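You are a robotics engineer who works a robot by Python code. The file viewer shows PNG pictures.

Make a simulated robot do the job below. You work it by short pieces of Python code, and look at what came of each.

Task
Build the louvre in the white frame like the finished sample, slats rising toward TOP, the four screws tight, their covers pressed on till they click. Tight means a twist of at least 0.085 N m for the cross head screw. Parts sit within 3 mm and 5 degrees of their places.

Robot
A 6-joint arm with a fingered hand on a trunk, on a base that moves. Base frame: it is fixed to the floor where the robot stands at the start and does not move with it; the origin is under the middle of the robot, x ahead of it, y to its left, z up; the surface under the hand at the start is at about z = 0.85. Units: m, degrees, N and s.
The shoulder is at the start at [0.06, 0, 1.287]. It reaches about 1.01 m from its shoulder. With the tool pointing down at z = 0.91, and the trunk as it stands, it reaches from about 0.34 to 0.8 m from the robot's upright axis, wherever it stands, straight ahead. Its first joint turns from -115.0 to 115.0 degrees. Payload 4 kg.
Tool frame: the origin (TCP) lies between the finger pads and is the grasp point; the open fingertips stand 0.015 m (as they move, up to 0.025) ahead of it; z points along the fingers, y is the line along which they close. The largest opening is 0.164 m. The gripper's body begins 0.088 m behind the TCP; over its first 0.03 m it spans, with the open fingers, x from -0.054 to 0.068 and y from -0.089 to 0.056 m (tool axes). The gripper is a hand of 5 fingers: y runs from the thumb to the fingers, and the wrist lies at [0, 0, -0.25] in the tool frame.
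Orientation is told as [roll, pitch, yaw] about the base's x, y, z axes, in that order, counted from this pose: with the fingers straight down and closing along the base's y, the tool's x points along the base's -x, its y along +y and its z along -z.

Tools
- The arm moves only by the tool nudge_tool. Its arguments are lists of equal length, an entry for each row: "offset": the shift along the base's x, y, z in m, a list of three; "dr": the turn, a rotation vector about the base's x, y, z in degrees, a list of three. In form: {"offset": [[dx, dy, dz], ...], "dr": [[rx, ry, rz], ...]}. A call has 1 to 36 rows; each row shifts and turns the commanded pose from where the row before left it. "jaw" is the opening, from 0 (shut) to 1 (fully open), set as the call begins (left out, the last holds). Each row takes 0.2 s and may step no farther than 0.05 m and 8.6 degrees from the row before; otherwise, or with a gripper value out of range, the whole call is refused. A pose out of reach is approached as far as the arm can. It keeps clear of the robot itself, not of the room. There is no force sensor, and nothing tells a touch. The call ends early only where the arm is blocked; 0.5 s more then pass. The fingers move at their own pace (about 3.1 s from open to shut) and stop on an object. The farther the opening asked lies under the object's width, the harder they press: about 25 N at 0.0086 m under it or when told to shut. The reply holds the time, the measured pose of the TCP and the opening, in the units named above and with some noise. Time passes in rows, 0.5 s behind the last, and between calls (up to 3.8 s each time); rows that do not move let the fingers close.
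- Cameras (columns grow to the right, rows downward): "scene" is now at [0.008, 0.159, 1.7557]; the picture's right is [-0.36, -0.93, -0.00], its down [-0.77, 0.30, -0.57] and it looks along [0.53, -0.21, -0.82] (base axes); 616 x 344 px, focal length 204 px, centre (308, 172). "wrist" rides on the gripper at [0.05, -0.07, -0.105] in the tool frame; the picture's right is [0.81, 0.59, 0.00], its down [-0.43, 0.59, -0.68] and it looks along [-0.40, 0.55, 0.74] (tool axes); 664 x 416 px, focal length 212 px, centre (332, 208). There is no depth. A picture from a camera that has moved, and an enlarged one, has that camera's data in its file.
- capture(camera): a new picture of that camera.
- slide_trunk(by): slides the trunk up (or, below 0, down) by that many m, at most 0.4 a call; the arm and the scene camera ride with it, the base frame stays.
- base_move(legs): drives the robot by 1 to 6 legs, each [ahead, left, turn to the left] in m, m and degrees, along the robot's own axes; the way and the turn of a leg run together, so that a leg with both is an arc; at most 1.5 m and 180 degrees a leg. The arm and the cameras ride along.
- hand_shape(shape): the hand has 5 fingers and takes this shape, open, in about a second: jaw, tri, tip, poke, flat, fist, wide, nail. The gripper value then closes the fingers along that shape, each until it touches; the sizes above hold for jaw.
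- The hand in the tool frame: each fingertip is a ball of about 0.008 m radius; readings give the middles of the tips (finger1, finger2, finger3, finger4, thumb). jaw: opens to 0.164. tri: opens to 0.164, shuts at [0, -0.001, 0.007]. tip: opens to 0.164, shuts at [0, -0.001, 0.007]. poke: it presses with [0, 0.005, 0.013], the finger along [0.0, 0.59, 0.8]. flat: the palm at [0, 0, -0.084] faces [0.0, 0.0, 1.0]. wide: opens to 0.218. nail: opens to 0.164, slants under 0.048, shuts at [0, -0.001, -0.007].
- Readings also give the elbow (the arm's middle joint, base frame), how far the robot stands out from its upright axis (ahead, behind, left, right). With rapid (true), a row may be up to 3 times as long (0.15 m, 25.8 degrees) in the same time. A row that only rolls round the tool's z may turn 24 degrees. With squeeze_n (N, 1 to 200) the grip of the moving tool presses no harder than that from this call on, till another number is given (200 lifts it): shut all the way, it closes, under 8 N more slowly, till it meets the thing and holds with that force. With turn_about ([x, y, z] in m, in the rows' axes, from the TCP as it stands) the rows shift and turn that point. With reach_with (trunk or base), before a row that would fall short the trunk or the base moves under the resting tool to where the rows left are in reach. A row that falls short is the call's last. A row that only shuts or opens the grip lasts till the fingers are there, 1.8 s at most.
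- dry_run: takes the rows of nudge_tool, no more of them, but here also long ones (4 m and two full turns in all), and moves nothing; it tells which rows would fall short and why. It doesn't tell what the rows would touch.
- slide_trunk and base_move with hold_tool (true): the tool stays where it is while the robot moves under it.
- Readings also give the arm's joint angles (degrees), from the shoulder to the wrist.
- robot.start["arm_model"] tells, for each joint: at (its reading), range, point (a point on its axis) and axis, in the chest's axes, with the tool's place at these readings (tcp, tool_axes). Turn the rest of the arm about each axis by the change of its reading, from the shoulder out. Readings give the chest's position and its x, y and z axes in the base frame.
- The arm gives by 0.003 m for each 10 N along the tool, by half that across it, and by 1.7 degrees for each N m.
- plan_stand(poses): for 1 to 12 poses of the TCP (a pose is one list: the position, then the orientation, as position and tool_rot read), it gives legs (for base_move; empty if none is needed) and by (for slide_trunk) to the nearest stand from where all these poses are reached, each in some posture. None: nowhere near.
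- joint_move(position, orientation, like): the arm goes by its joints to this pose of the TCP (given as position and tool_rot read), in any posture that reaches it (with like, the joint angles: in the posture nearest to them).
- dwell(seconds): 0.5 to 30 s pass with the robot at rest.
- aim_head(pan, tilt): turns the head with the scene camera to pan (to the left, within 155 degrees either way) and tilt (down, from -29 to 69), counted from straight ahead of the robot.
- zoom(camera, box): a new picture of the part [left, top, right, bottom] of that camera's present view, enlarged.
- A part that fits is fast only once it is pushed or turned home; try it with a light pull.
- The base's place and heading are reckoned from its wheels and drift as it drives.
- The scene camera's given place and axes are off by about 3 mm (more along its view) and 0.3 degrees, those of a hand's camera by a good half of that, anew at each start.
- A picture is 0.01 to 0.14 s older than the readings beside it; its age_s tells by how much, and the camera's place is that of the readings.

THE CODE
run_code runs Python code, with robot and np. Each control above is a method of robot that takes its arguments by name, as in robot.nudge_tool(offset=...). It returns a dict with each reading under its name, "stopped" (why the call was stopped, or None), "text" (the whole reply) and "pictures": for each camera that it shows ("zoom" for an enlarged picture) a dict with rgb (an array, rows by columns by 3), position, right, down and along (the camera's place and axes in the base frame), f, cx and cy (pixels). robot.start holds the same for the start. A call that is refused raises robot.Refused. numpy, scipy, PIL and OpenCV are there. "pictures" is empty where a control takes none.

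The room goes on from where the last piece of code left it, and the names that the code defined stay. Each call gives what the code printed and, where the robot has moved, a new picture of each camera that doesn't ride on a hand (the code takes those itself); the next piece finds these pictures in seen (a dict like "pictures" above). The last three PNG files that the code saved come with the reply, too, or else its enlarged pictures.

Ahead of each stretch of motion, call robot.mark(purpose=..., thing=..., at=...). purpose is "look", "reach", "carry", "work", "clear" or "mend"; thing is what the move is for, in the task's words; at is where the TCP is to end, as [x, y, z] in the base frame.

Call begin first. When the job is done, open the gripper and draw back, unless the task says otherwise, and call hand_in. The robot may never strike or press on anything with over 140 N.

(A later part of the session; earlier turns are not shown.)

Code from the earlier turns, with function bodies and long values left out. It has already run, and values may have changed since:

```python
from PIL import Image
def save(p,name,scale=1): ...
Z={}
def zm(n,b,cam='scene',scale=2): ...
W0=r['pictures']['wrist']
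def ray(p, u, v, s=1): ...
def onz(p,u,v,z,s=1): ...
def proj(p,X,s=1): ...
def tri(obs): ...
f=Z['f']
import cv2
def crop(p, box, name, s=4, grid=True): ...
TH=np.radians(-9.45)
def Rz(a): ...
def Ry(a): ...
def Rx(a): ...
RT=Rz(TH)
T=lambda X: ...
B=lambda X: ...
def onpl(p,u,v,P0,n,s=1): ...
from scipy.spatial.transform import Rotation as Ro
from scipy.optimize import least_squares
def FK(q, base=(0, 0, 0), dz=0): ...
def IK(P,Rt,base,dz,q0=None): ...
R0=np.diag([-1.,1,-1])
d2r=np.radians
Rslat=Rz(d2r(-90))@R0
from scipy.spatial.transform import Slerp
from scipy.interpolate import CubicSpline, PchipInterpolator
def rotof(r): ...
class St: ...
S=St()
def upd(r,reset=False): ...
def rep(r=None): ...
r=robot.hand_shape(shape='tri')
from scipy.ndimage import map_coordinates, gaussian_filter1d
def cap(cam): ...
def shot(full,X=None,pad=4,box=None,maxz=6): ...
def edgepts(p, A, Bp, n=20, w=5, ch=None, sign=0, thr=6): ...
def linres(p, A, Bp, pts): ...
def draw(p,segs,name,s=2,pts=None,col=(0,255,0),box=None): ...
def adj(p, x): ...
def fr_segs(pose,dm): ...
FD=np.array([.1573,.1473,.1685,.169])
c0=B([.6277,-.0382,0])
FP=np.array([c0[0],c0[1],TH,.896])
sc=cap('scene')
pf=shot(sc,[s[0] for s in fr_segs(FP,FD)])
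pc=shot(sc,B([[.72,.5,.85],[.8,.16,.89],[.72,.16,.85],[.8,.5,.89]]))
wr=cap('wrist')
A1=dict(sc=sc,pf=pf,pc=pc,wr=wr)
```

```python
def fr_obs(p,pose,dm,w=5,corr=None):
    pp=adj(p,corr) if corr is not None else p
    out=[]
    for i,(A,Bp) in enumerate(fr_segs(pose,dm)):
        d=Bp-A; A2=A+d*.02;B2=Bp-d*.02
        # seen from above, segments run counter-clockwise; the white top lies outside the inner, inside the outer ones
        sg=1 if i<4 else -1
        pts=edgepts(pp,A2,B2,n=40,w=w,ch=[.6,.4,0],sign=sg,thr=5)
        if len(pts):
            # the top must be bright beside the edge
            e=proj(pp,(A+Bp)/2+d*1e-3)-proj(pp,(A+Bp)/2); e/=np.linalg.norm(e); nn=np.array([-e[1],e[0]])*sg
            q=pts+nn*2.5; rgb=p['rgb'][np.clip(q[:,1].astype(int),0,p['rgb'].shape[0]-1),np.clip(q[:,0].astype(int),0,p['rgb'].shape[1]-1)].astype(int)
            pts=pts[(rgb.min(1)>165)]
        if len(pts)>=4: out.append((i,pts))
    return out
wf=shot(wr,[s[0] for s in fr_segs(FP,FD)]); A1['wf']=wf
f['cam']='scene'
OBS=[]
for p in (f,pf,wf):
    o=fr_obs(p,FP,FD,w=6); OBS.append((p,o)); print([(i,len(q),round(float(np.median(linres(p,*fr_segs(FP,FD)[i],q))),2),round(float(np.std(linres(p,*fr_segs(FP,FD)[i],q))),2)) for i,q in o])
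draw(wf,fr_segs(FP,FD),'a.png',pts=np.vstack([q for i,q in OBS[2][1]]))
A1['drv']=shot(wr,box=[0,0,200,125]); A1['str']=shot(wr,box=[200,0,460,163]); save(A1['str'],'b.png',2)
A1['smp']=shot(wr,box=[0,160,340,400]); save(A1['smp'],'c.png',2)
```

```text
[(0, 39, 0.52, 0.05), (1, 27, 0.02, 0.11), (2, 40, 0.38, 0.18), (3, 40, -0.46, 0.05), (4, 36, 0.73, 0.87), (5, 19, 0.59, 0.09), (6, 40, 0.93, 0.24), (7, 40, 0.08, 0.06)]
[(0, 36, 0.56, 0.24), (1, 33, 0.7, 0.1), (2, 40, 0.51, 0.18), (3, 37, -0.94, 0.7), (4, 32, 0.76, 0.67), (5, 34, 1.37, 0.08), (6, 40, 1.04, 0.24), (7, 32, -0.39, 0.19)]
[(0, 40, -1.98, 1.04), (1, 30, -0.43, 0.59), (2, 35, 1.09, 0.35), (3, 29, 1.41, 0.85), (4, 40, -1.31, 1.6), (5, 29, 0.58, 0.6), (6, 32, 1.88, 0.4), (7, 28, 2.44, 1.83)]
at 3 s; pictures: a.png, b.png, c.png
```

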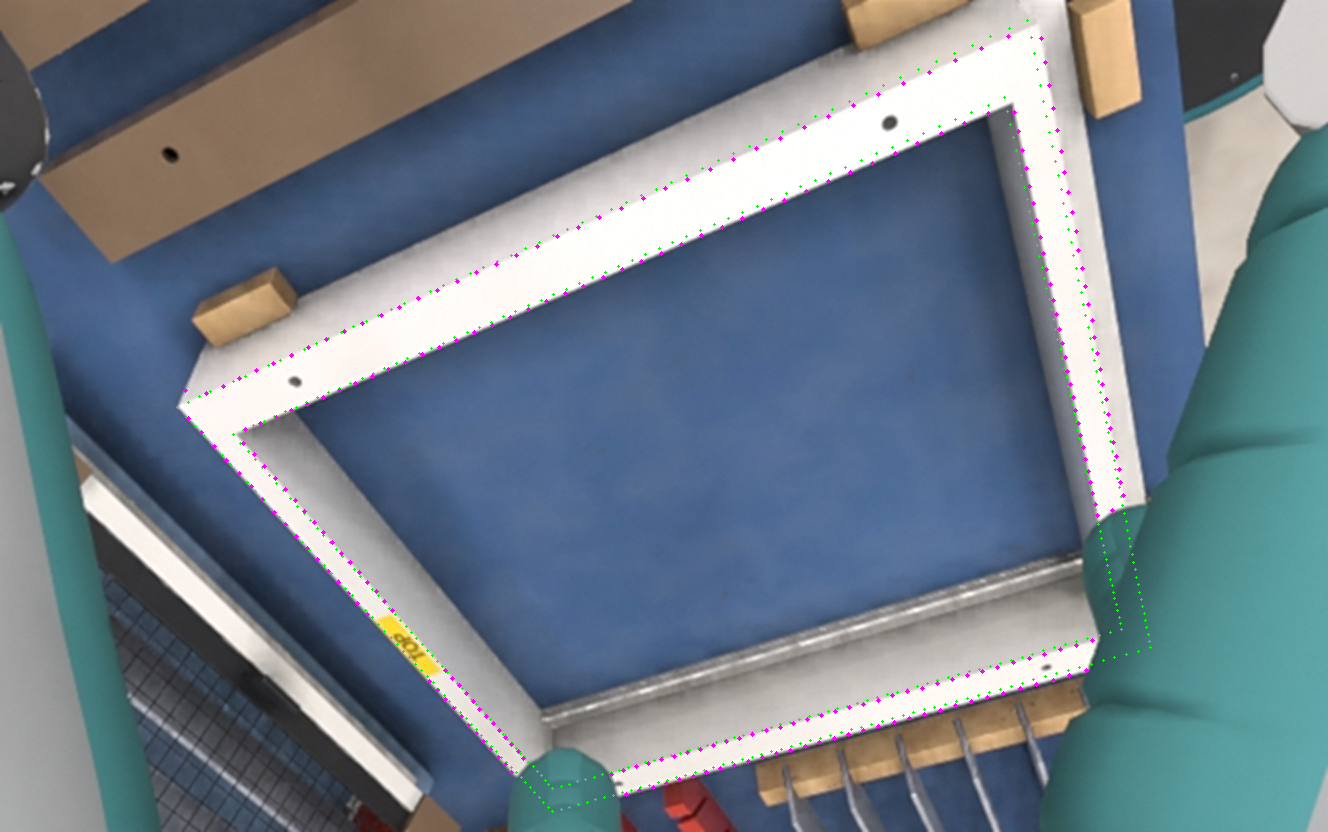

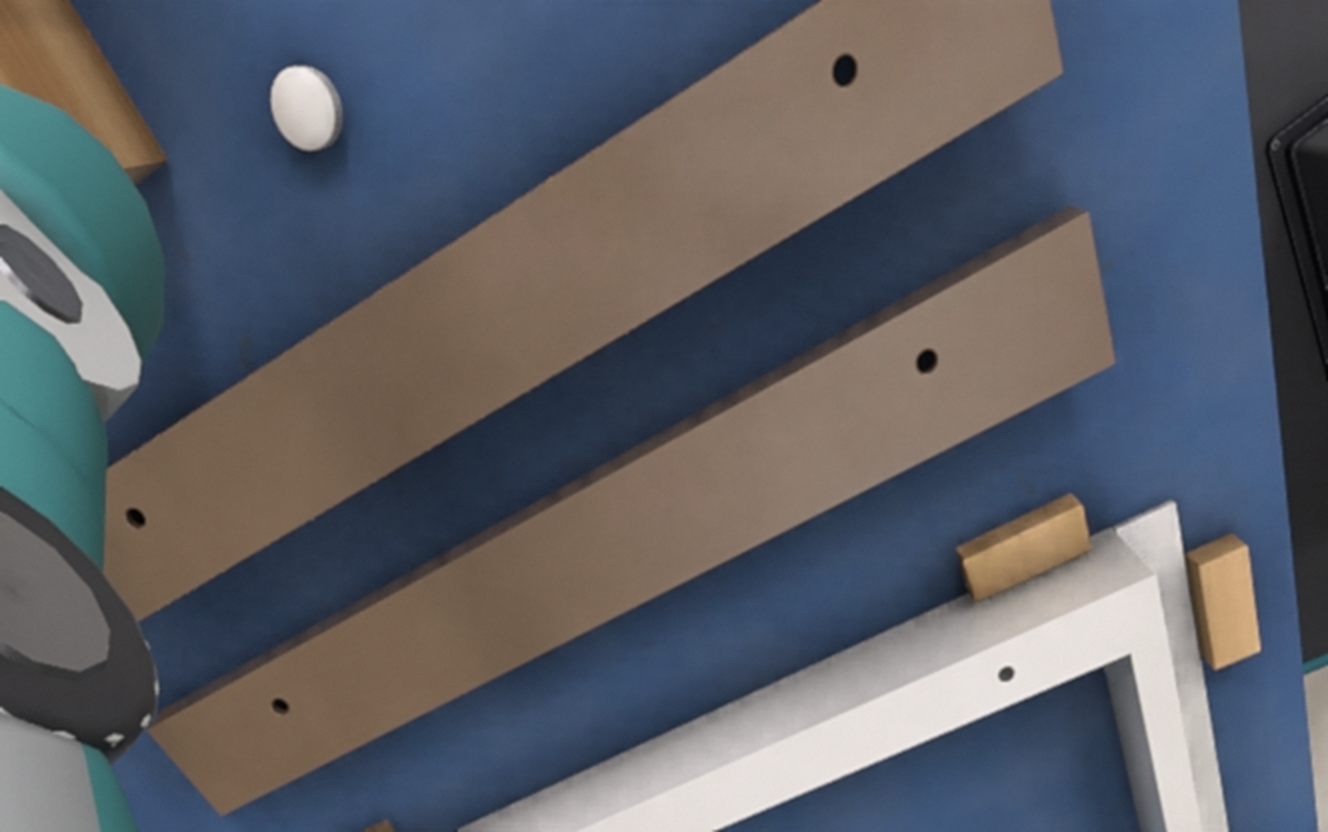

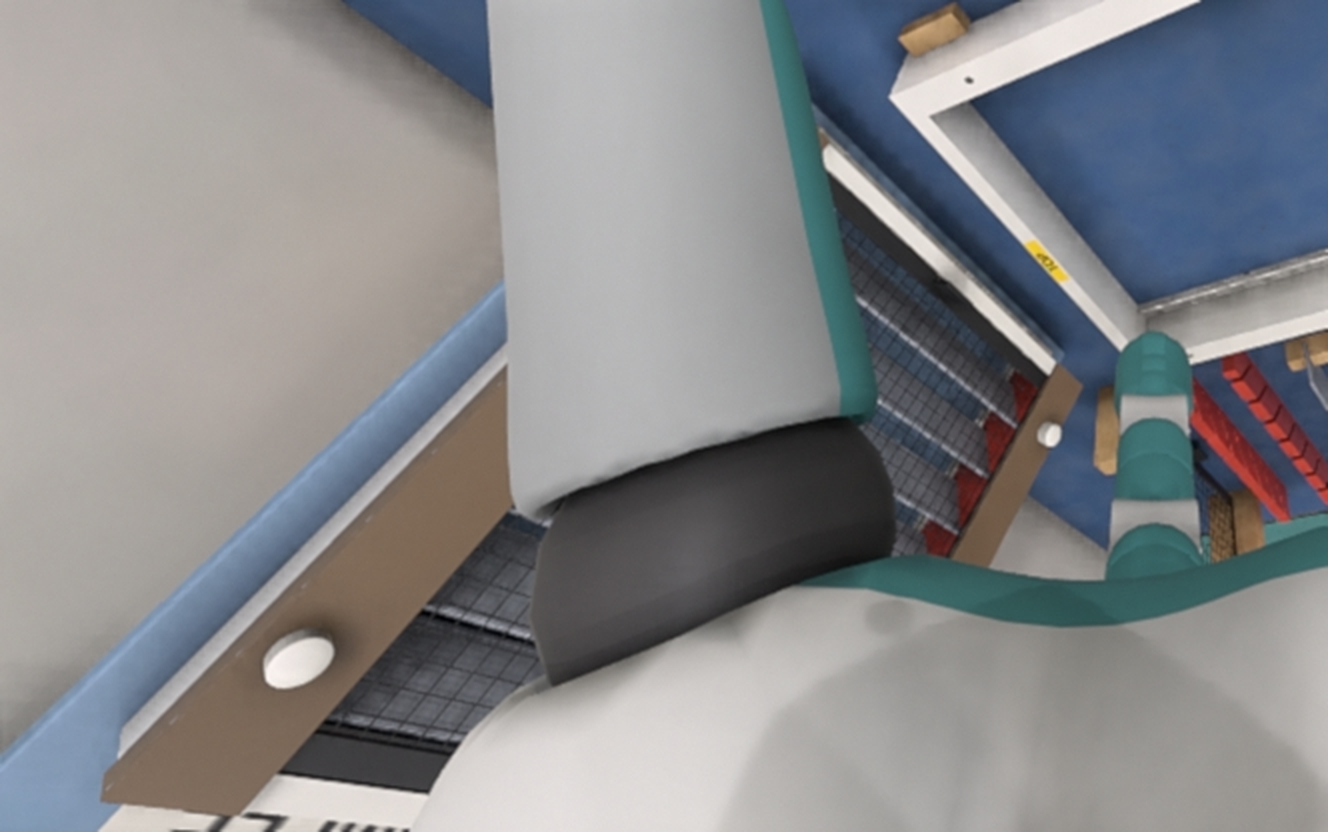

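```python
sm=A1['smp']
X1,e=tri([ray(sm,298,659,2),ray(Z['d'],1015,200,2)]);print('cover TR',T(X1),e)
X2,e=tri([ray(sm,1049,434,2),ray(Z['e'],250,427,2)]);print('cover BL',T(X2),e)
X3,e=tri([ray(sm,105,801,2),ray(Z['d'],1044,37,2)]);print('strip TR',T(X3),e)
X4,e=tri([ray(sm,1080,385,2),ray(Z['e'],230,541,2)]);print('strip BL',T(X4),e)
print(T(onz(pf,255,57,.85,2)))
ps=shot(sc,box=[265,60,375,165]); save(ps,'a.png',2)
```

```text
cover TR [ 0.9745 -0.2272  1.1651] [np.float64(3.06368649509837e-05), np.float64(3.0636864951073163e-05)]
cover BL [0.862  0.0899 0.9532] [np.float64(0.0007376138760805998), np.float64(0.0007376138760806671)]
strip TR [ 1.0023 -0.2404  1.206 ] [np.float64(4.982470783087649e-05), np.float64(4.9824707830982517e-05)]
strip BL [0.8459 0.1046 0.9059] [np.float64(0.0002793445526569099), np.float64(0.00027934455265709554)]
[0.8809 0.1181 0.85  ]
at 3 s; pictures: a.png
```

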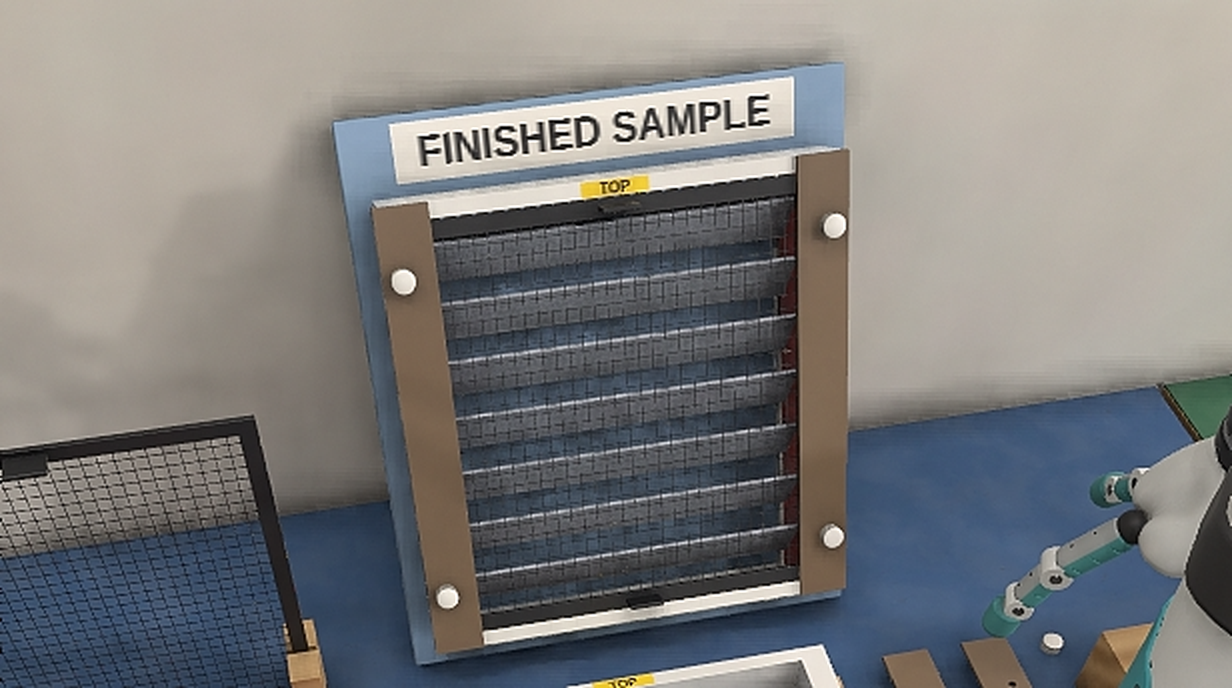

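```python
def mk_rows(wps,v=0.2,w=35,n=None,ease=True):
    # wps: [(P,R)] in table axes, after the present commanded pose
    Ps=[T(S.cP)]+[np.array(p,float) for p,_ in wps]; Rs=[RT.T@S.cR]+[r for _,r in wps]
    seg=[]
    for i in range(len(wps)):
        a=np.degrees(np.linalg.norm(Ro.from_matrix(Rs[i+1]@Rs[i].T).as_rotvec()))
        seg.append(max(np.linalg.norm(Ps[i+1]-Ps[i])/v,a/w,1e-4))
    t=np.r_[0,np.cumsum(seg)]
    fP=PchipInterpolator(t,np.array(Ps)); sl=Slerp(t,Ro.from_matrix(np.array(Rs)))
    N=n or max(1,int(np.ceil(t[-1]/0.2+(1.5 if ease else 0))))
    while True:
        wt=np.ones(N)
        if ease and N>=4:
            wt[0]=.5;wt[-1]=.35
            if N>=7: wt[-2]=.7;wt[1]=.85
        s=np.clip(np.r_[0,np.cumsum(wt)]/wt.sum()*t[-1],0,t[-1])
        P=fP(s);Rr=sl(s)
        off=B(np.diff(P,axis=0)); dr=B(np.degrees((Rr[1:]*Rr[:-1].inv()).as_rotvec()))
        if np.linalg.norm(off,axis=1).max()<0.0495 and np.linalg.norm(dr,axis=1).max()<8.5: break
        N+=1
    return off,dr
def send(off,dr,**kw):
    for i in range(0,len(off),36):
        o=np.round(off[i:i+36],6);d=np.round(dr[i:i+36],4)
        r=robot.nudge_tool(offset=o.tolist(),dr=d.tolist(),**kw); kw={}
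        S.cP=S.cP+o.sum(0)
        for x in d: S.cR=Ro.from_rotvec(np.radians(x)).as_matrix()@S.cR
        upd(r); S.log.append((r['clock'],S.cP.copy(),S.cR.copy(),S.P.copy(),S.R.copy()))
        if r['stopped']: print('STOPPED',r['text']); break
    rep(); return r
def go(wps,v=0.2,w=35,n=None,ease=True,**kw):
    off,dr=mk_rows(wps,v,w,n,ease); return send(off,dr,**kw)
def dry(wps,v=0.2,w=35):
    off,dr=mk_rows(wps,v,w); print(len(off),robot.dry_run(offset=off[:36].tolist(),dr=dr[:36].tolist())['text'])
def grip(jaw,n=1,**kw): return send(np.zeros((n,3)),np.zeros((n,3)),jaw=jaw,**kw)
def mark(purpose,thing,P): robot.mark(purpose=purpose,thing=thing,at=[round(float(x),4) for x in B(P)])
def cur(): return T(S.cP),RT.T@S.cR
# comb model: x along its length (toward the end where the slots rise), y across, z up from its foot
CL,CT,CH=0.313,0.012,0.039
def pose6(x): return np.array(x[:3]),Ro.from_rotvec(x[3:6]).as_matrix()
p=pc
for nm,bl,br,tl,tr,tl2 in [('near',(269,502),(1016,365),(236,458),(1006,318),(236,433)),('far',(234,379),(957,256),(199,333),(948,208),(199,310))]:
    print(nm,[T(onz(p,*q,z,2)) for q,z in((bl,.85),(br,.85),(tl,.889),(tr,.889),(tl2,.889))])
Pn=np.array([0.7303,0.3237,0.0]);Rn=Rz(d2r(-90+0.62))@R0
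dry([([.66,.08,1.09],Rz(d2r(-55))@R0),([.7303,.3237,.965],Rn)])
```

```text
near [array([0.7234, 0.4808, 0.85  ]), array([0.7263, 0.168 , 0.85  ]), array([0.7228, 0.4806, 0.889 ]), array([0.726 , 0.1686, 0.889 ]), array([0.7345, 0.481 , 0.889 ])]
far [array([0.7871, 0.4974, 0.85  ]), array([0.7873, 0.1859, 0.85  ]), array([0.7864, 0.498 , 0.889 ]), array([0.7862, 0.1854, 0.889 ]), array([0.798 , 0.4985, 0.889 ])]
19 every row is in reach
fingertips at the last pose, as now bent (base frame): [[0.754, 0.314, 0.974], [0.853, 0.241, 0.958], [0.837, 0.136, 0.958], [0.72, 0.096, 0.974], [0.684, 0.213, 0.958]]
at 3 s; pictures: scene
```

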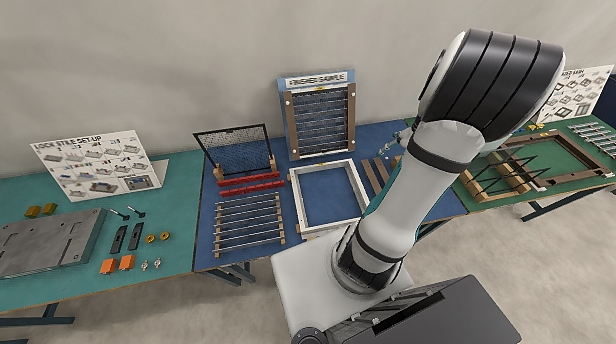

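```python
mark('reach','red slat holder (near one)',[.7303,.3316,.955])
r=go([([.66,.08,1.08],Rz(d2r(-55))@R0),([.7303,.3316,.955],Rn)],v=.22,jaw=0.24)
print(r['fingertips'])
sc=cap('scene');wr=cap('wrist'); save(wr,'a.png',2)
ph=shot(sc,B([[.72,.5,.85],[.8,.16,.89],[.72,.16,.85],[.73,.33,1.25]])); save(ph,'b.png',2)
pr=shot(sc,B([[.45,-.25,.85],[.8,-.25,.85],[.45,-.75,.85],[.75,-.62,1.08]])); save(pr,'c.png',2)
A2=dict(sc=sc,wr=wr,ph=ph,pr=pr)
```

```text
t 7.0 stopped None | TCP(table) [0.7288 0.3303 0.9538] cmd-meas mm [1.5 1.3 1.2] rot err [ 0.   -0.1  -0.23] w 0.0399 q [-24.  48.   0.  94.   0.  39.  33.] chest z 1.2872
[[0.1136, -0.0365, -0.0112], [0.0152, 0.0223, 0.0063], [-0.0159, 0.0228, 0.0062], [-0.1131, -0.0375, -0.0109], [0.0006, -0.0278, 0.0069]]
at 7 s; pictures: scene, a.png, b.png, c.png
```

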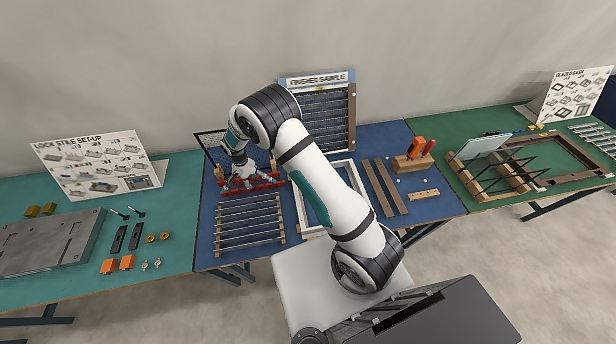

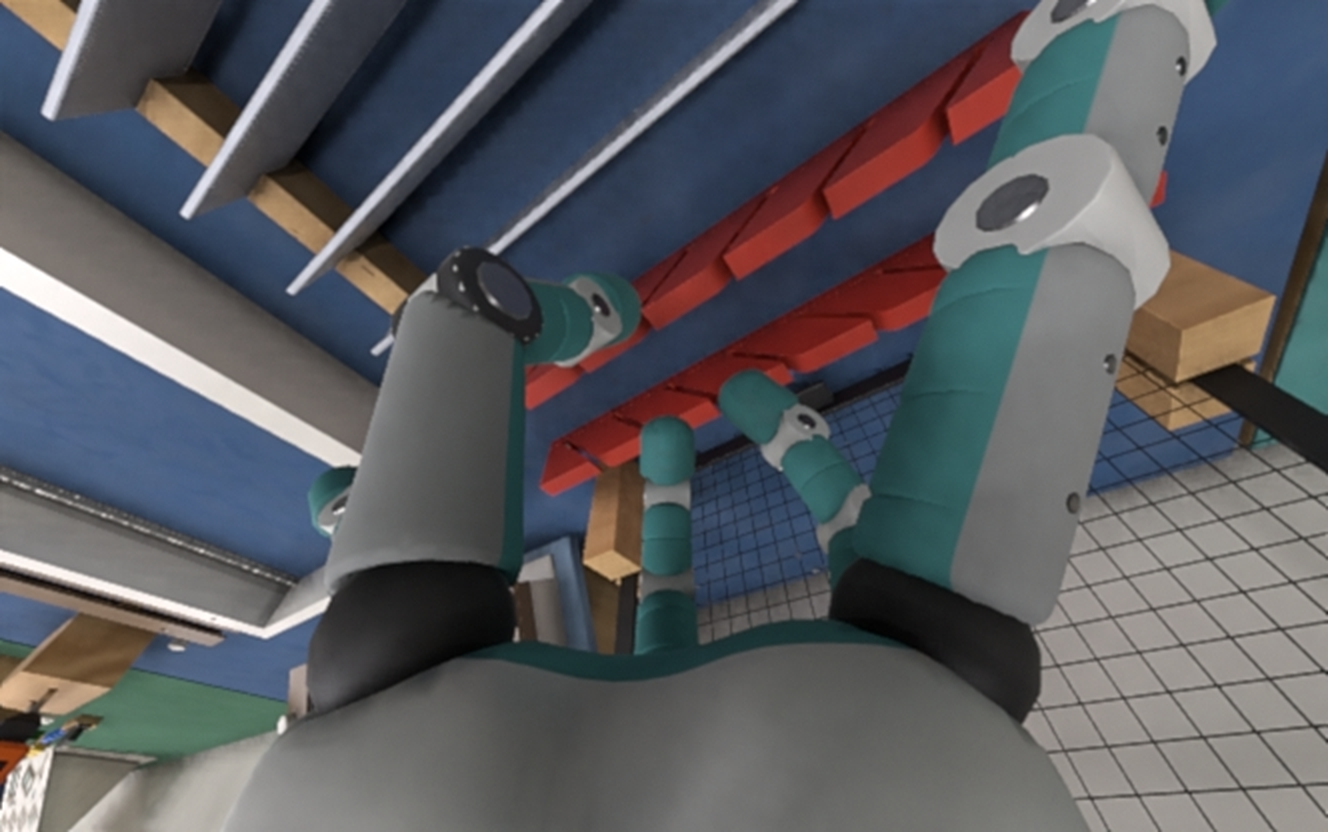

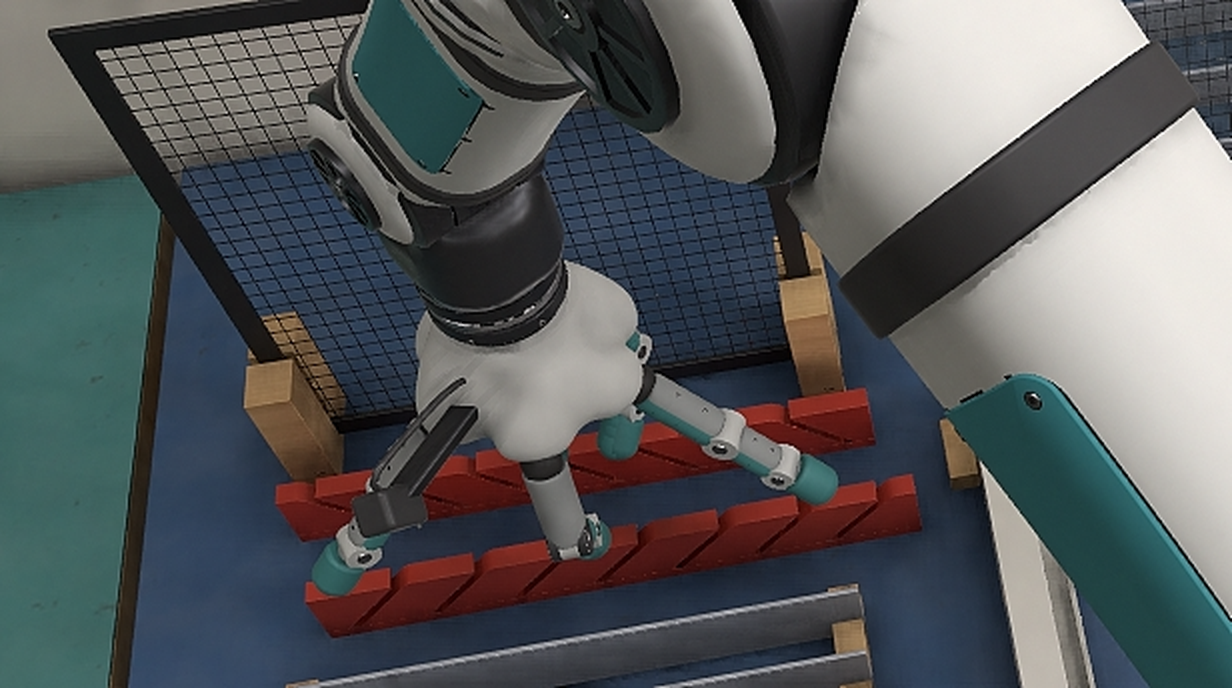

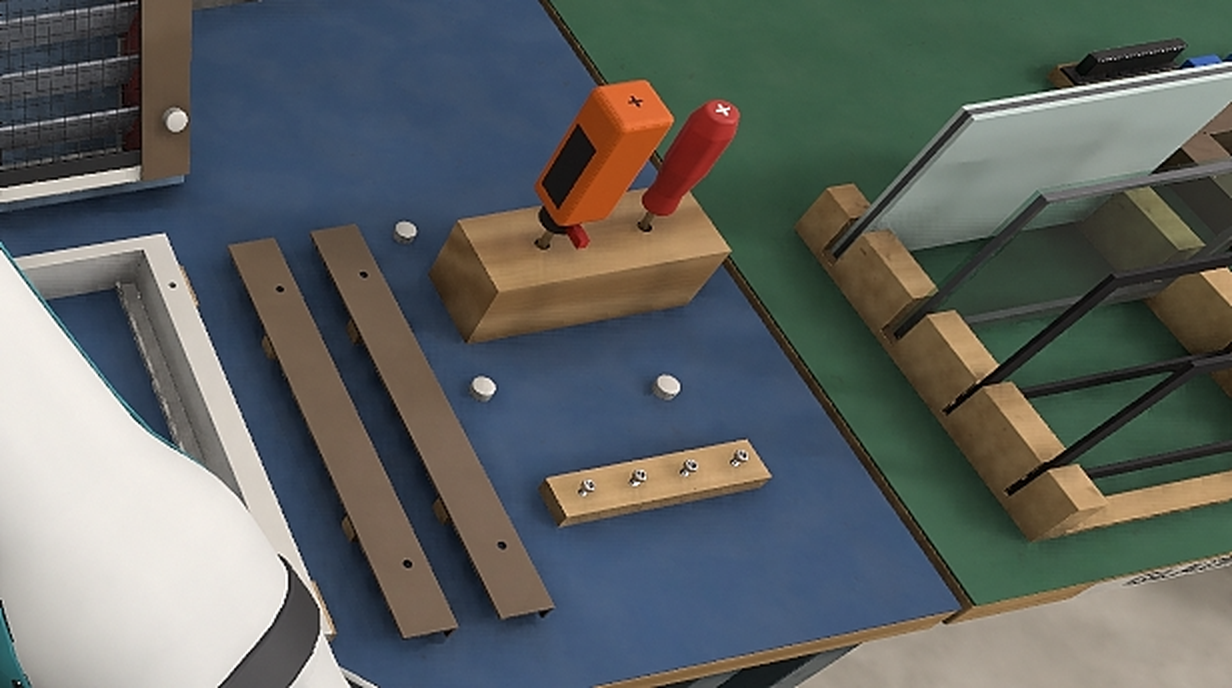

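```python
PIT=0.04177
def comb_local():
    L=[];h=CT/2;x0=-CL/2
    for k in range(8):
        a=x0+k*PIT+(0.012 if k else 0.001); b=min(x0+(k+1)*PIT,CL/2)-0.001
        for s in(-1,1): L.append(('top%d'%s,[a,s*h,CH],[b,s*h,CH]))
        if k<7: L.append(('lip',[x0+(k+1)*PIT,-h+.001,CH],[x0+(k+1)*PIT,h-.001,CH]))
    for s in(-1,1):
        L.append(('bot%d'%s,[x0+.003,s*h,0],[-x0-.003,s*h,0]))
        L.append(('end',[s*x0,-h+.001,CH],[s*x0,h-.001,CH]))
        for t in(-1,1): L.append(('v%d'%t,[s*x0,t*h,.002],[s*x0,t*h,CH-.002]))
    return [(n,np.array(a),np.array(b)) for n,a,b in L]
CM=comb_local()
def isred(p,q):
    H,W=p['rgb'].shape[:2]; c=p['rgb'][np.clip(q[:,1].astype(int),0,H-1),np.clip(q[:,0].astype(int),0,W-1)].astype(float)
    return (c[:,0]>1.7*c[:,1])&(c[:,0]>1.6*c[:,2])&(c[:,0]>50)
def isteal(p,q):
    H,W=p['rgb'].shape[:2]; c=p['rgb'][np.clip(q[:,1].astype(int),0,H-1),np.clip(q[:,0].astype(int),0,W-1)].astype(float)
    return (c[:,1]>1.35*c[:,0])&(c[:,1]>0.9*c[:,2])
def comb_obs(p,P,Rm,w=5,skip=()):
    side=np.sign((Rm.T@(p['position']-P))[1]); out=[]
    for j,(n,a,b) in enumerate(CM):
        if n in('bot%d'%-side,'v%d'%-side) or n[:3] in skip: continue
        A=P+Rm@a;Bp=P+Rm@b
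        pts=edgepts(p,A,Bp,n=40 if n[:3]=='bot' else 6,w=w,ch=[1,-.3,-.3],thr=4)
        if not len(pts): continue
        e=proj(p,(A+Bp)/2+(Bp-A)*1e-2)-proj(p,(A+Bp)/2); e/=np.linalg.norm(e); nn=np.array([-e[1],e[0]])*2.5
        r1,r2=isred(p,pts+nn),isred(p,pts-nn)
        ok=(r1&r2) if n=='top%d'%side else ((r1|r2) if n=='lip' else (r1^r2))
        ok&=~isteal(p,pts+nn)&~isteal(p,pts-nn)
        if ok.any(): out.append((j,pts[ok]))
    return out
def fit_obj(pics,P,Rm,model,obsfn,sig,ws=(10,5,3),verbose=True,**kw):
    # sig: prior sigmas (3 shifts in object axes, 3 turns in object axes)
    P0,Rm0=P.copy(),Rm.copy();x=np.zeros(6);sig=np.array(sig,float)
    ps=lambda x:(P0+Rm0@x[:3],Rm0@Ro.from_rotvec(x[3:]).as_matrix())
    for w in ws:
        O=[(p,obsfn(p,*ps(x),w=w,**kw)) for p in pics]
        def res(x):
            P_,R_=ps(x);rr=[linres(p,P_+R_@model[j][1],P_+R_@model[j][2],q) for p,o in O for j,q in o]
            return np.concatenate(rr+[x/sig])
        o=least_squares(res,x,loss='soft_l1' if w>5 else 'cauchy',f_scale=.7,x_scale=[1e-3]*3+[1e-2]*3);x=o.x
    P_,R_=ps(x)
    if verbose:
        for p,ob in O:
            rr=np.concatenate([linres(p,P_+R_@model[j][1],P_+R_@model[j][2],q) for j,q in ob]) if ob else np.zeros(1)
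            print('  ',p['cam'],len(rr),'med|r|',np.median(abs(rr)).round(2))
    return P_,R_,O
def segs(model,P,Rm): return [(P+Rm@a,P+Rm@b) for n,a,b in model]
def eul(Rm): return Ro.from_matrix(RT.T@Rm).as_euler('xyz',degrees=True).round(2)
P=B([.7293,.3245,.85]);Rm=RT@Rz(d2r(-90+.62))
flat=[.01,.01,1e-5,1e-5,1e-5,.05]
for pics in ([pc],[ph],[wr]):
    P1,R1,O=fit_obj(pics,P,Rm,CM,comb_obs,flat,ws=(6,4,3));print(T(P1),eul(R1))
P1,R1,O=fit_obj([ph,wr],P,Rm,CM,comb_obs,[.01,.01,.01,1e-5,1e-5,.05],ws=(6,4,3));print(T(P1),eul(R1))
draw(wr,segs(CM,P1,R1),'a.png',pts=np.vstack([q for j,q in O[1][1]]))
draw(ph,segs(CM,P1,R1),'b.png',pts=np.vstack([q for j,q in O[0][1]]))
```

```text
scene 201 med|r| 0.07
[0.7307 0.3241 0.85  ] [ -0.     0.   -89.42]
   scene 169 med|r| 0.09
[0.7307 0.3241 0.85  ] [ -0.     0.   -89.43]
   wrist 106 med|r| 0.16
[0.7341 0.3285 0.85  ] [  0.    -0.   -89.95]
   scene 159 med|r| 0.36
   wrist 97 med|r| 0.85
[0.7392 0.3259 0.8369] [ -0.    -0.   -89.53]
at 7 s; pictures: a.png, b.png
```

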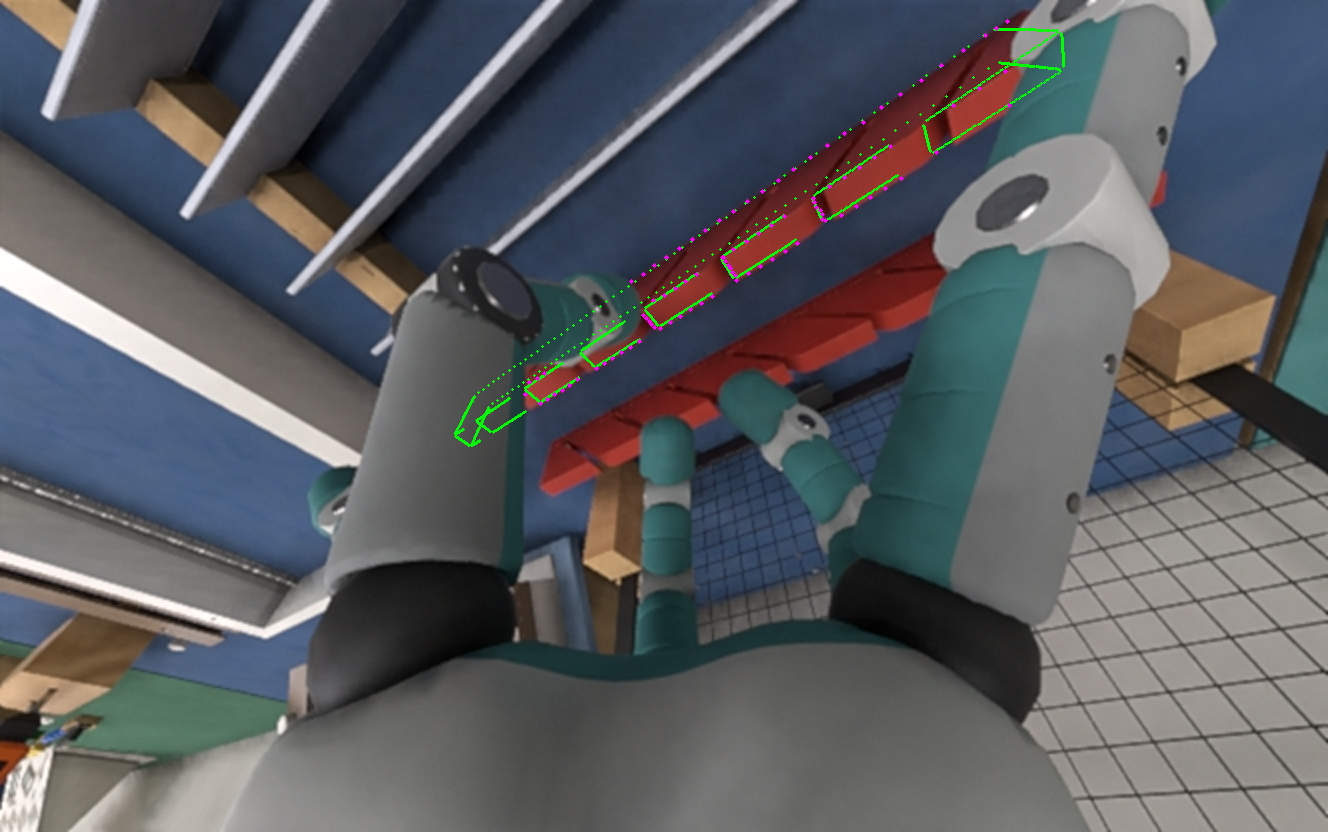

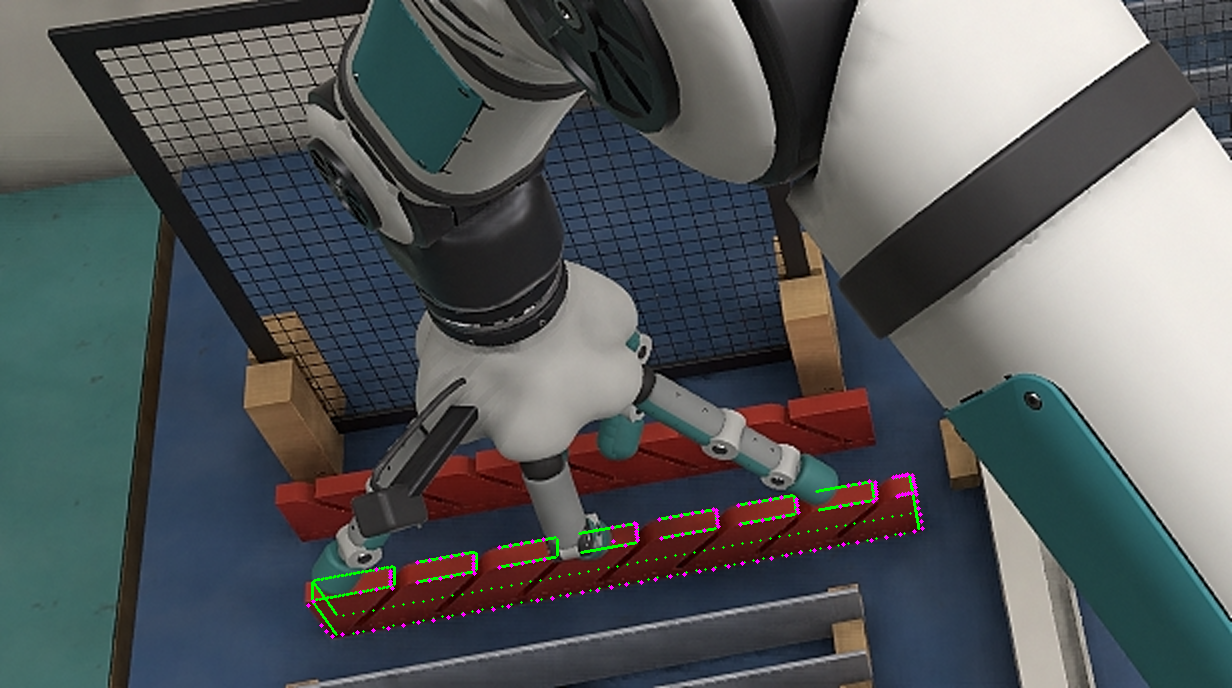

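```python
# ---- bundle adjustment over fixed things ----
class BA: pass
BA.obs=[]   # (pic, group, stand, obj, a_local, b_local, pts)
BA.par=dict(scene=np.zeros(6),wrist=np.zeros(6),zt=np.zeros(1),fdim=np.zeros(5))
BA.sig=dict(scene=np.array([.002,.002,.003,.003,.003,.003]),wrist=np.array([.0015,.0015,.002,.002,.002,.002]),zt=np.array([.003]),fdim=np.array([.0005]*5))
BA.obj={}
def ba_obj(name,P,yaw): BA.obj[name]=(np.array(P[:2]),yaw); BA.par[name]=np.zeros(3); BA.sig[name]=np.array([.02,.02,.05])
def ba_pose(name,par=None):
    par=par or BA.par; P,y=BA.obj[name];x=par[name]
    return np.array([P[0]+x[0],P[1]+x[1],.85+par['zt'][0]]),Rz(y+x[2])
def fr_local(d=np.zeros(5)):
    return [('f',a,b) for a,b in fr_segs([0,0,0,.046+d[4]],FD+d[:4])]
def ba_cam(p,g,stand,par=None):
    par=par or BA.par
    q=adj(p,par[p['cam']]+par[g]) if g in par else adj(p,par[p['cam']])
    if stand in par:
        s=par[stand];Rm=Rz(s[2]);c=np.array([.3,0,0]);q['position']=Rm@(q['position']-c)+c+[s[0],s[1],0]
        for k in('right','down','along'):q[k]=Rm@q[k]
    return q
def ba_add(p,g,stand,name,obs):
    if g not in BA.par:
        BA.par[g]=np.zeros(6);BA.sig[g]=np.array([.0005]*3+[.0017]*3) if p['cam']=='wrist' else np.array([.0003]*3+[.0005]*3)
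    if stand and stand not in BA.par: BA.par[stand]=np.zeros(3);BA.sig[stand]=np.array([.002,.002,.003])
    BA.obs.append((p,g,stand,name,obs))
def ba_model(name,par): return fr_local(par['fdim']) if name=='frame' else BA.models[name]
BA.models=dict(combN=CM,combF=CM)
def ba_solve(show=True):
    keys=list(BA.par);sz=[len(BA.par[k]) for k in keys];ix=np.r_[0,np.cumsum(sz)];sg=np.concatenate([BA.sig[k] for k in keys])
    un=lambda x:{k:(x*sg)[ix[i]:ix[i+1]] for i,k in enumerate(keys)}
    def parts(x):
        par=un(x);out=[]
        for p,g,st,name,obs in BA.obs:
            q=ba_cam(p,g,st,par);P,Rm=ba_pose(name,par);M=ba_model(name,par)
            out.append(np.concatenate([linres(q,P+Rm@M[j][1],P+Rm@M[j][2],pts) for j,pts in obs]))
        return out
    def res(x):
        r=np.concatenate(parts(x))/.6; r=np.sign(r)*np.sqrt(np.log1p(r*r))*.5
        return np.r_[r,x]
    x0=np.concatenate([BA.par[k] for k in keys])/sg
    o=least_squares(res,x0,max_nfev=40);BA.par=un(o.x);sd=un(np.sqrt(np.diag(np.linalg.inv(o.jac.T@o.jac))))
    if show:
        print('med res',[(g,n,len(r),round(float(np.median(abs(r))),2)) for (p,g,st,n,_),r in zip(BA.obs,parts(o.x))])
        for k in keys:
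            if show==2 or not k[0].isupper() and not k[-1].isdigit(): print(k,(BA.par[k]*1000).round(2),'+-',(sd[k]*1000).round(2))
        for n in BA.obj: P,Rm=ba_pose(n);print(n,T(P),eul(Rm))
ba_obj('frame',FP,TH);ba_obj('combN',B([.7307,.3241,0]),TH+d2r(-89.42));ba_obj('combF',B([.7935,.3415,0]),TH+d2r(90.05))
ba_add(f,'S0','st0','frame',OBS[0][1]);ba_add(pf,'S1',None,'frame',OBS[1][1]);ba_add(wf,'W1',None,'frame',OBS[2][1])
W0['cam']='wrist';Z['wl']['cam']='wrist';Z['comb']['cam']='scene'
ba_add(W0,'W0','st0','frame',fr_obs(W0,FP,FD,w=3))
wz=shot(wr,box=[230,0,560,260]);A2['wz']=wz
for p,g,st in((pc,'S1',None),(Z['comb'],'S0','st0'),(wz,'W2',None)):
    for n in('combN','combF'):
        P,Rm=ba_pose(n)
        if p['cam']=='wrist':P=P+B([.0034,.0044,0])
        P1,R1,O=fit_obj([p],P,Rm,CM,comb_obs,flat,ws=(8,4,3));print(g,n,T(P1),eul(R1));ba_add(p,g,st,n,O[0][1])
ba_add(wr,'W2',None,'frame',fr_obs(wr,FP+np.r_[B([.0034,.0044,0]),0],FD,w=4))
ba_solve(2)
```

```text
scene 201 med|r| 0.07
S1 combN [0.7307 0.3241 0.85  ] [ -0.     0.   -89.42]
   scene 201 med|r| 0.13
S1 combF [0.7927 0.3424 0.85  ] [ 0.    0.   90.07]
   scene 201 med|r| 0.08
S0 combN [0.7298 0.3238 0.85  ] [ -0.     0.   -89.38]
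   scene 201 med|r| 0.14
S0 combF [0.7917 0.342  0.85  ] [ 0.    0.   90.11]
   wrist 109 med|r| 0.11
W2 combN [0.7341 0.3285 0.85  ] [  0.    -0.   -89.95]
   wrist 120 med|r| 0.2
W2 combF [0.7964 0.3467 0.85  ] [ 0.   0.  89.5]
med res [('S0', 'frame', 281, 0.09), ('S1', 'frame', 284, 0.1), ('W1', 'frame', 263, 0.17), ('W0', 'frame', 222, 0.23), ('S1', 'combN', 201, 0.05), ('S1', 'combF', 201, 0.1), ('S0', 'combN', 201, 0.09), ('S0', 'combF', 201, 0.1), ('W2', 'combN', 109, 0.11), ('W2', 'combF', 120, 0.2), ('W2', 'frame', 110, 0.24)]
scene [-0.89  0.07  2.18  1.32 -1.07  6.12] +- [1.38 1.29 1.37 1.16 1.19 1.42]
wrist [-2.43  1.57  1.62  0.97  1.47 -0.7 ] +- [0.78 1.02 1.09 1.13 1.3  1.38]
zt [0.31] +- [1.35]
fdim [-0.16  0.01  0.6   0.53  0.16] +- [0.16 0.17 0.17 0.18 0.33]
frame [ 2.54  2.16 -6.45] +- [0.64 0.58 1.56]
combN [ 3.84  0.76 -7.24] +- [0.81 0.56 1.78]
combF [ 3.38  1.64 -7.27] +- [0.83 0.57 1.84]
S0 [-0.08 -0.04  0.05  0.1  -0.17 -0.06] +- [0.29 0.29 0.28 0.43 0.44 0.47]
st0 [0.41 0.55 0.13] +- [0.6  0.7  0.86]
S1 [ 0.06  0.04 -0.03 -0.07  0.14  0.23] +- [0.29 0.29 0.28 0.43 0.44 0.47]
W1 [-0.11  0.12  0.44 -0.74 -0.05 -0.34] +- [0.47 0.45 0.44 1.16 1.25 1.21]
W0 [ 0.1  -0.24 -0.03  1.2   0.46  0.21] +- [0.47 0.46 0.48 1.19 1.34 1.52]
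W2 [-0.26  0.3  -0.31  0.25  0.65 -0.37] +- [0.49 0.46 0.46 1.27 1.32 1.21]
frame [ 0.6299 -0.0357  0.8503] [ 0.    0.   -0.37]
combN [0.7344 0.3255 0.8503] [  0.     0.   -89.83]
combF [0.7966 0.3437 0.8503] [ 0.    0.   89.63]
at 7 s; pictures: 048_zoom.png
```

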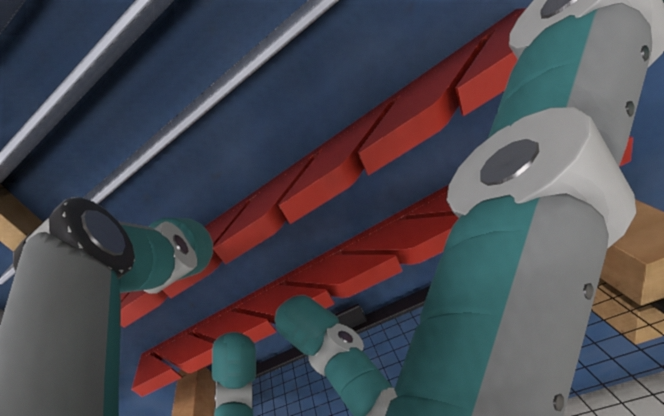

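```python
def rebase(a=.5):
    S.cP=S.cP+a*(S.P-S.cP); S.cR=Ro.from_rotvec(a*Ro.from_matrix(S.R@S.cR.T).as_rotvec()).as_matrix()@S.cR
def C(p,g=None): return ba_cam(p,g,None)
def drawtips(p,name,tips=None,P=None,Rm=None,s=2,rad=.008):
    P=S.P if P is None else P;Rm=S.R if Rm is None else Rm
    im=cv2.resize(p['rgb'],None,fx=s,fy=s,interpolation=cv2.INTER_CUBIC)
    for t in (S.r['fingertips'] if tips is None else tips):
        X=P+Rm@np.array(t);d=X-p['position'];d/=np.linalg.norm(d);a=np.cross(d,[0,0,1.]);a/=np.linalg.norm(a);b=np.cross(d,a)
        for an in np.linspace(0,2*np.pi,40):
            q=proj(p,X+rad*(a*np.cos(an)+b*np.sin(an)),s)
            if abs(q).max()<5000: cv2.circle(im,(int(q[0]),int(q[1])),1,(255,255,0),-1)
    Image.fromarray(im).save(name)
wt=shot(wr,box=[250,110,450,260]);drawtips(C(wt),'a.png');drawtips(wt,'b.png')
st=shot(sc,S.P,pad=30);drawtips(C(st),'c.png')
```

```text
at 7 s; pictures: a.png, b.png, c.png
```

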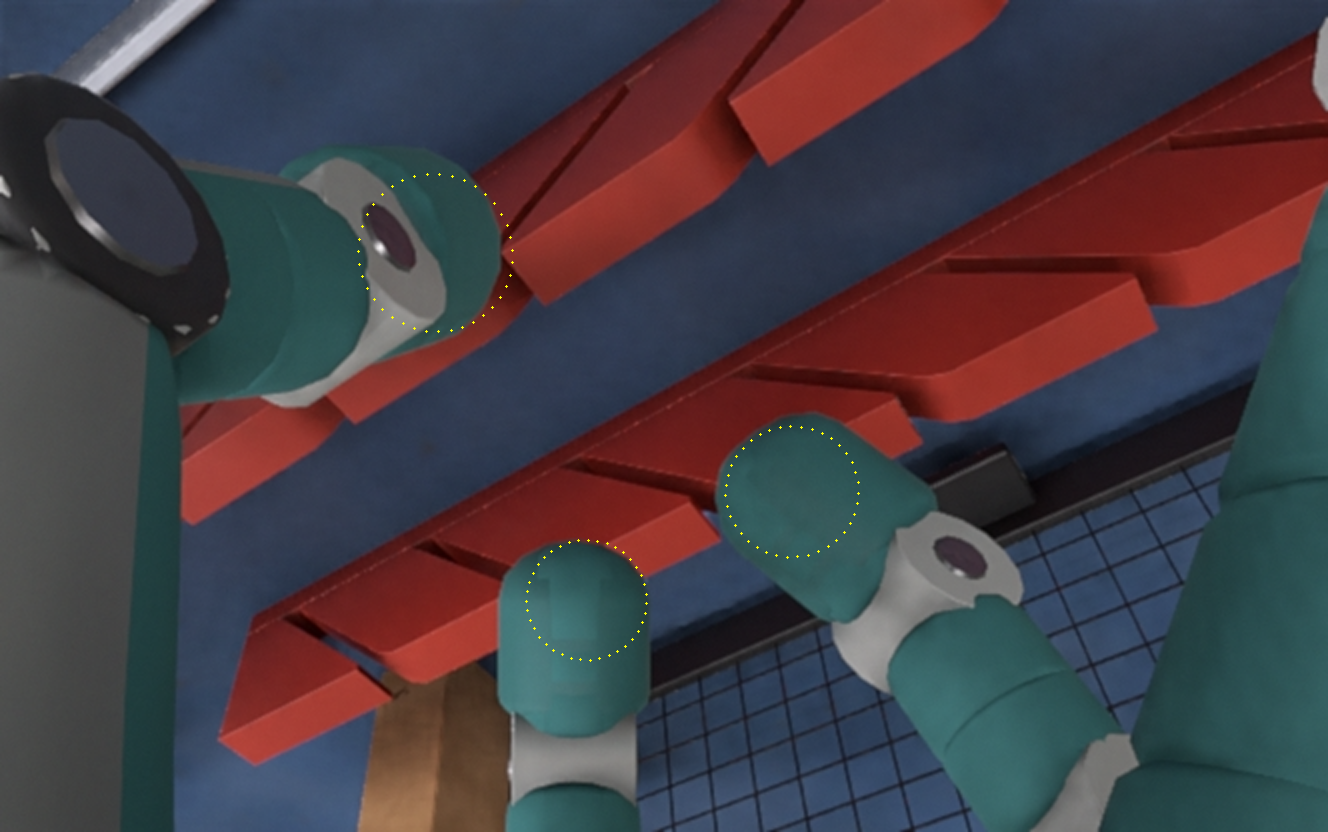

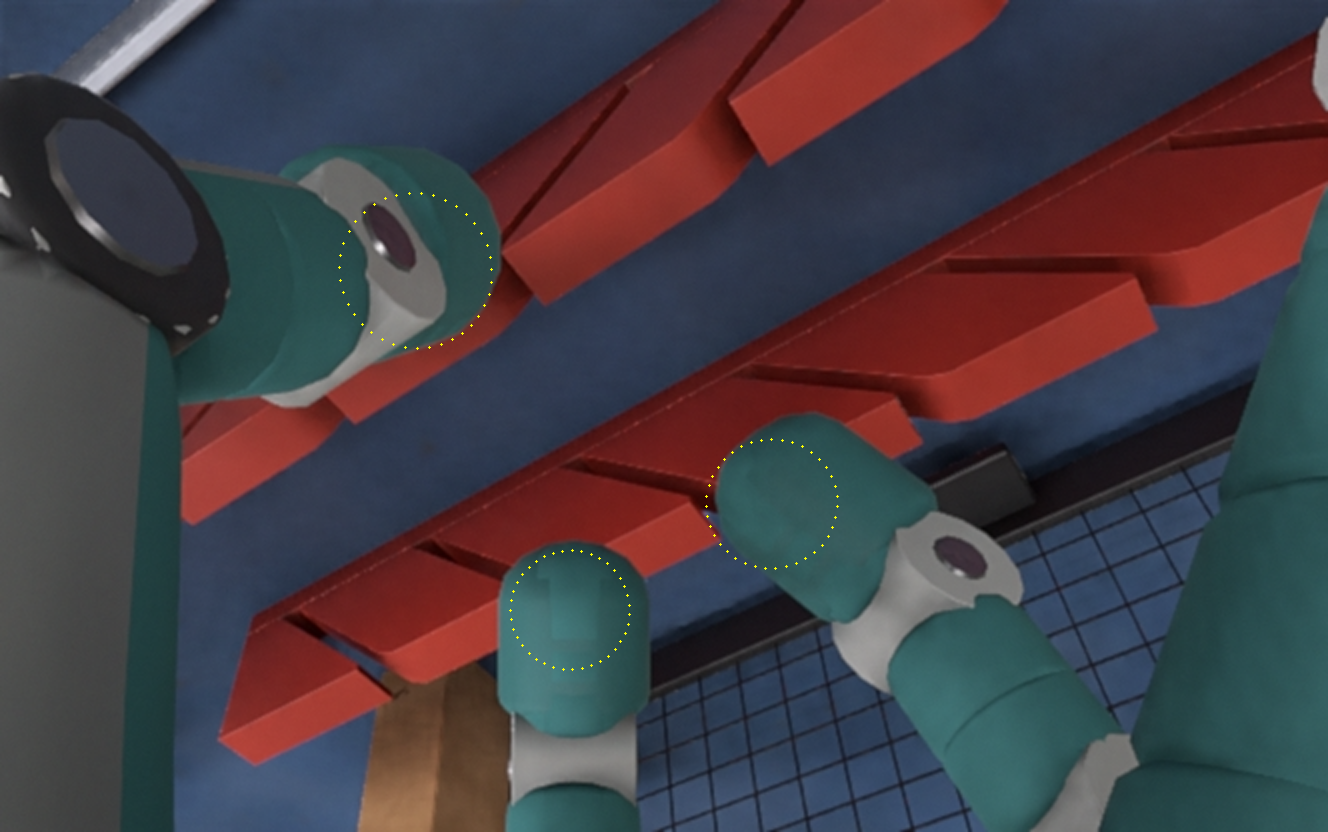

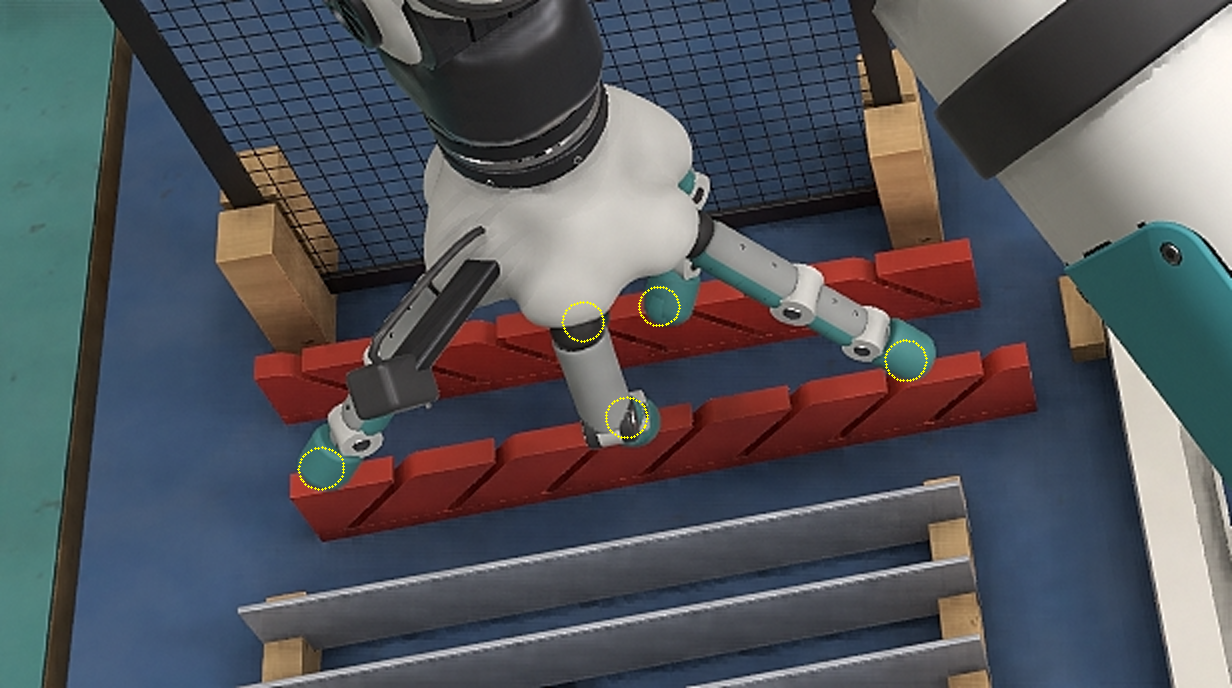

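```python
rebase(.6)
Rn=Rz(d2r(-89.83))@R0
mark('reach','red slat holder (near one)',[.7358,.3325,.8913])
go([([.7358,.3325,.915],Rn),([.7358,.3325,.8913],Rn)],v=.1)
r=grip(0,n=2,squeeze_n=15);print(r['fingertips'])
sc=cap('scene');wr=cap('wrist');save(wr,'a.png',2)
ph=shot(sc,B([[.72,.5,.85],[.8,.16,.89],[.72,.16,.85],[.73,.33,1.0]])); save(ph,'b.png',2)
P,Rm=ba_pose('combN');P1,R1,O=fit_obj([C(ph),C(wr)],P,Rm,CM,comb_obs,[.01,.01,.01,.1,.05,.05],ws=(6,4,3));print(T(P1),eul(R1))
```

```text
t 9.1 stopped None | TCP(table) [0.7356 0.3323 0.8922] cmd-meas mm [ 0.2  0.2 -0.9] rot err [ 0.   -0.2  -0.18] w 0.0399 q [-24.  56.   0.  89.   0.  35.  33.] chest z 1.2872
t 11.2 stopped None | TCP(table) [0.7356 0.3323 0.8917] cmd-meas mm [ 0.2  0.2 -0.4] rot err [ 0.   -0.2  -0.18] w 0.009 q [-24.  56.   0.  89.   0.  35.  33.] chest z 1.2872
[[0.1004, -0.0317, -0.0014], [0.0064, 0.0101, 0.0064], [-0.0069, 0.0096, 0.0074], [-0.1005, -0.0328, -0.0013], [0.0, -0.0121, 0.0061]]
   scene 148 med|r| 0.29
   wrist 45 med|r| 0.4
[0.7359 0.3258 0.8505] [  0.57   0.33 -89.71]
at 11 s; pictures: scene, a.png, b.png
```

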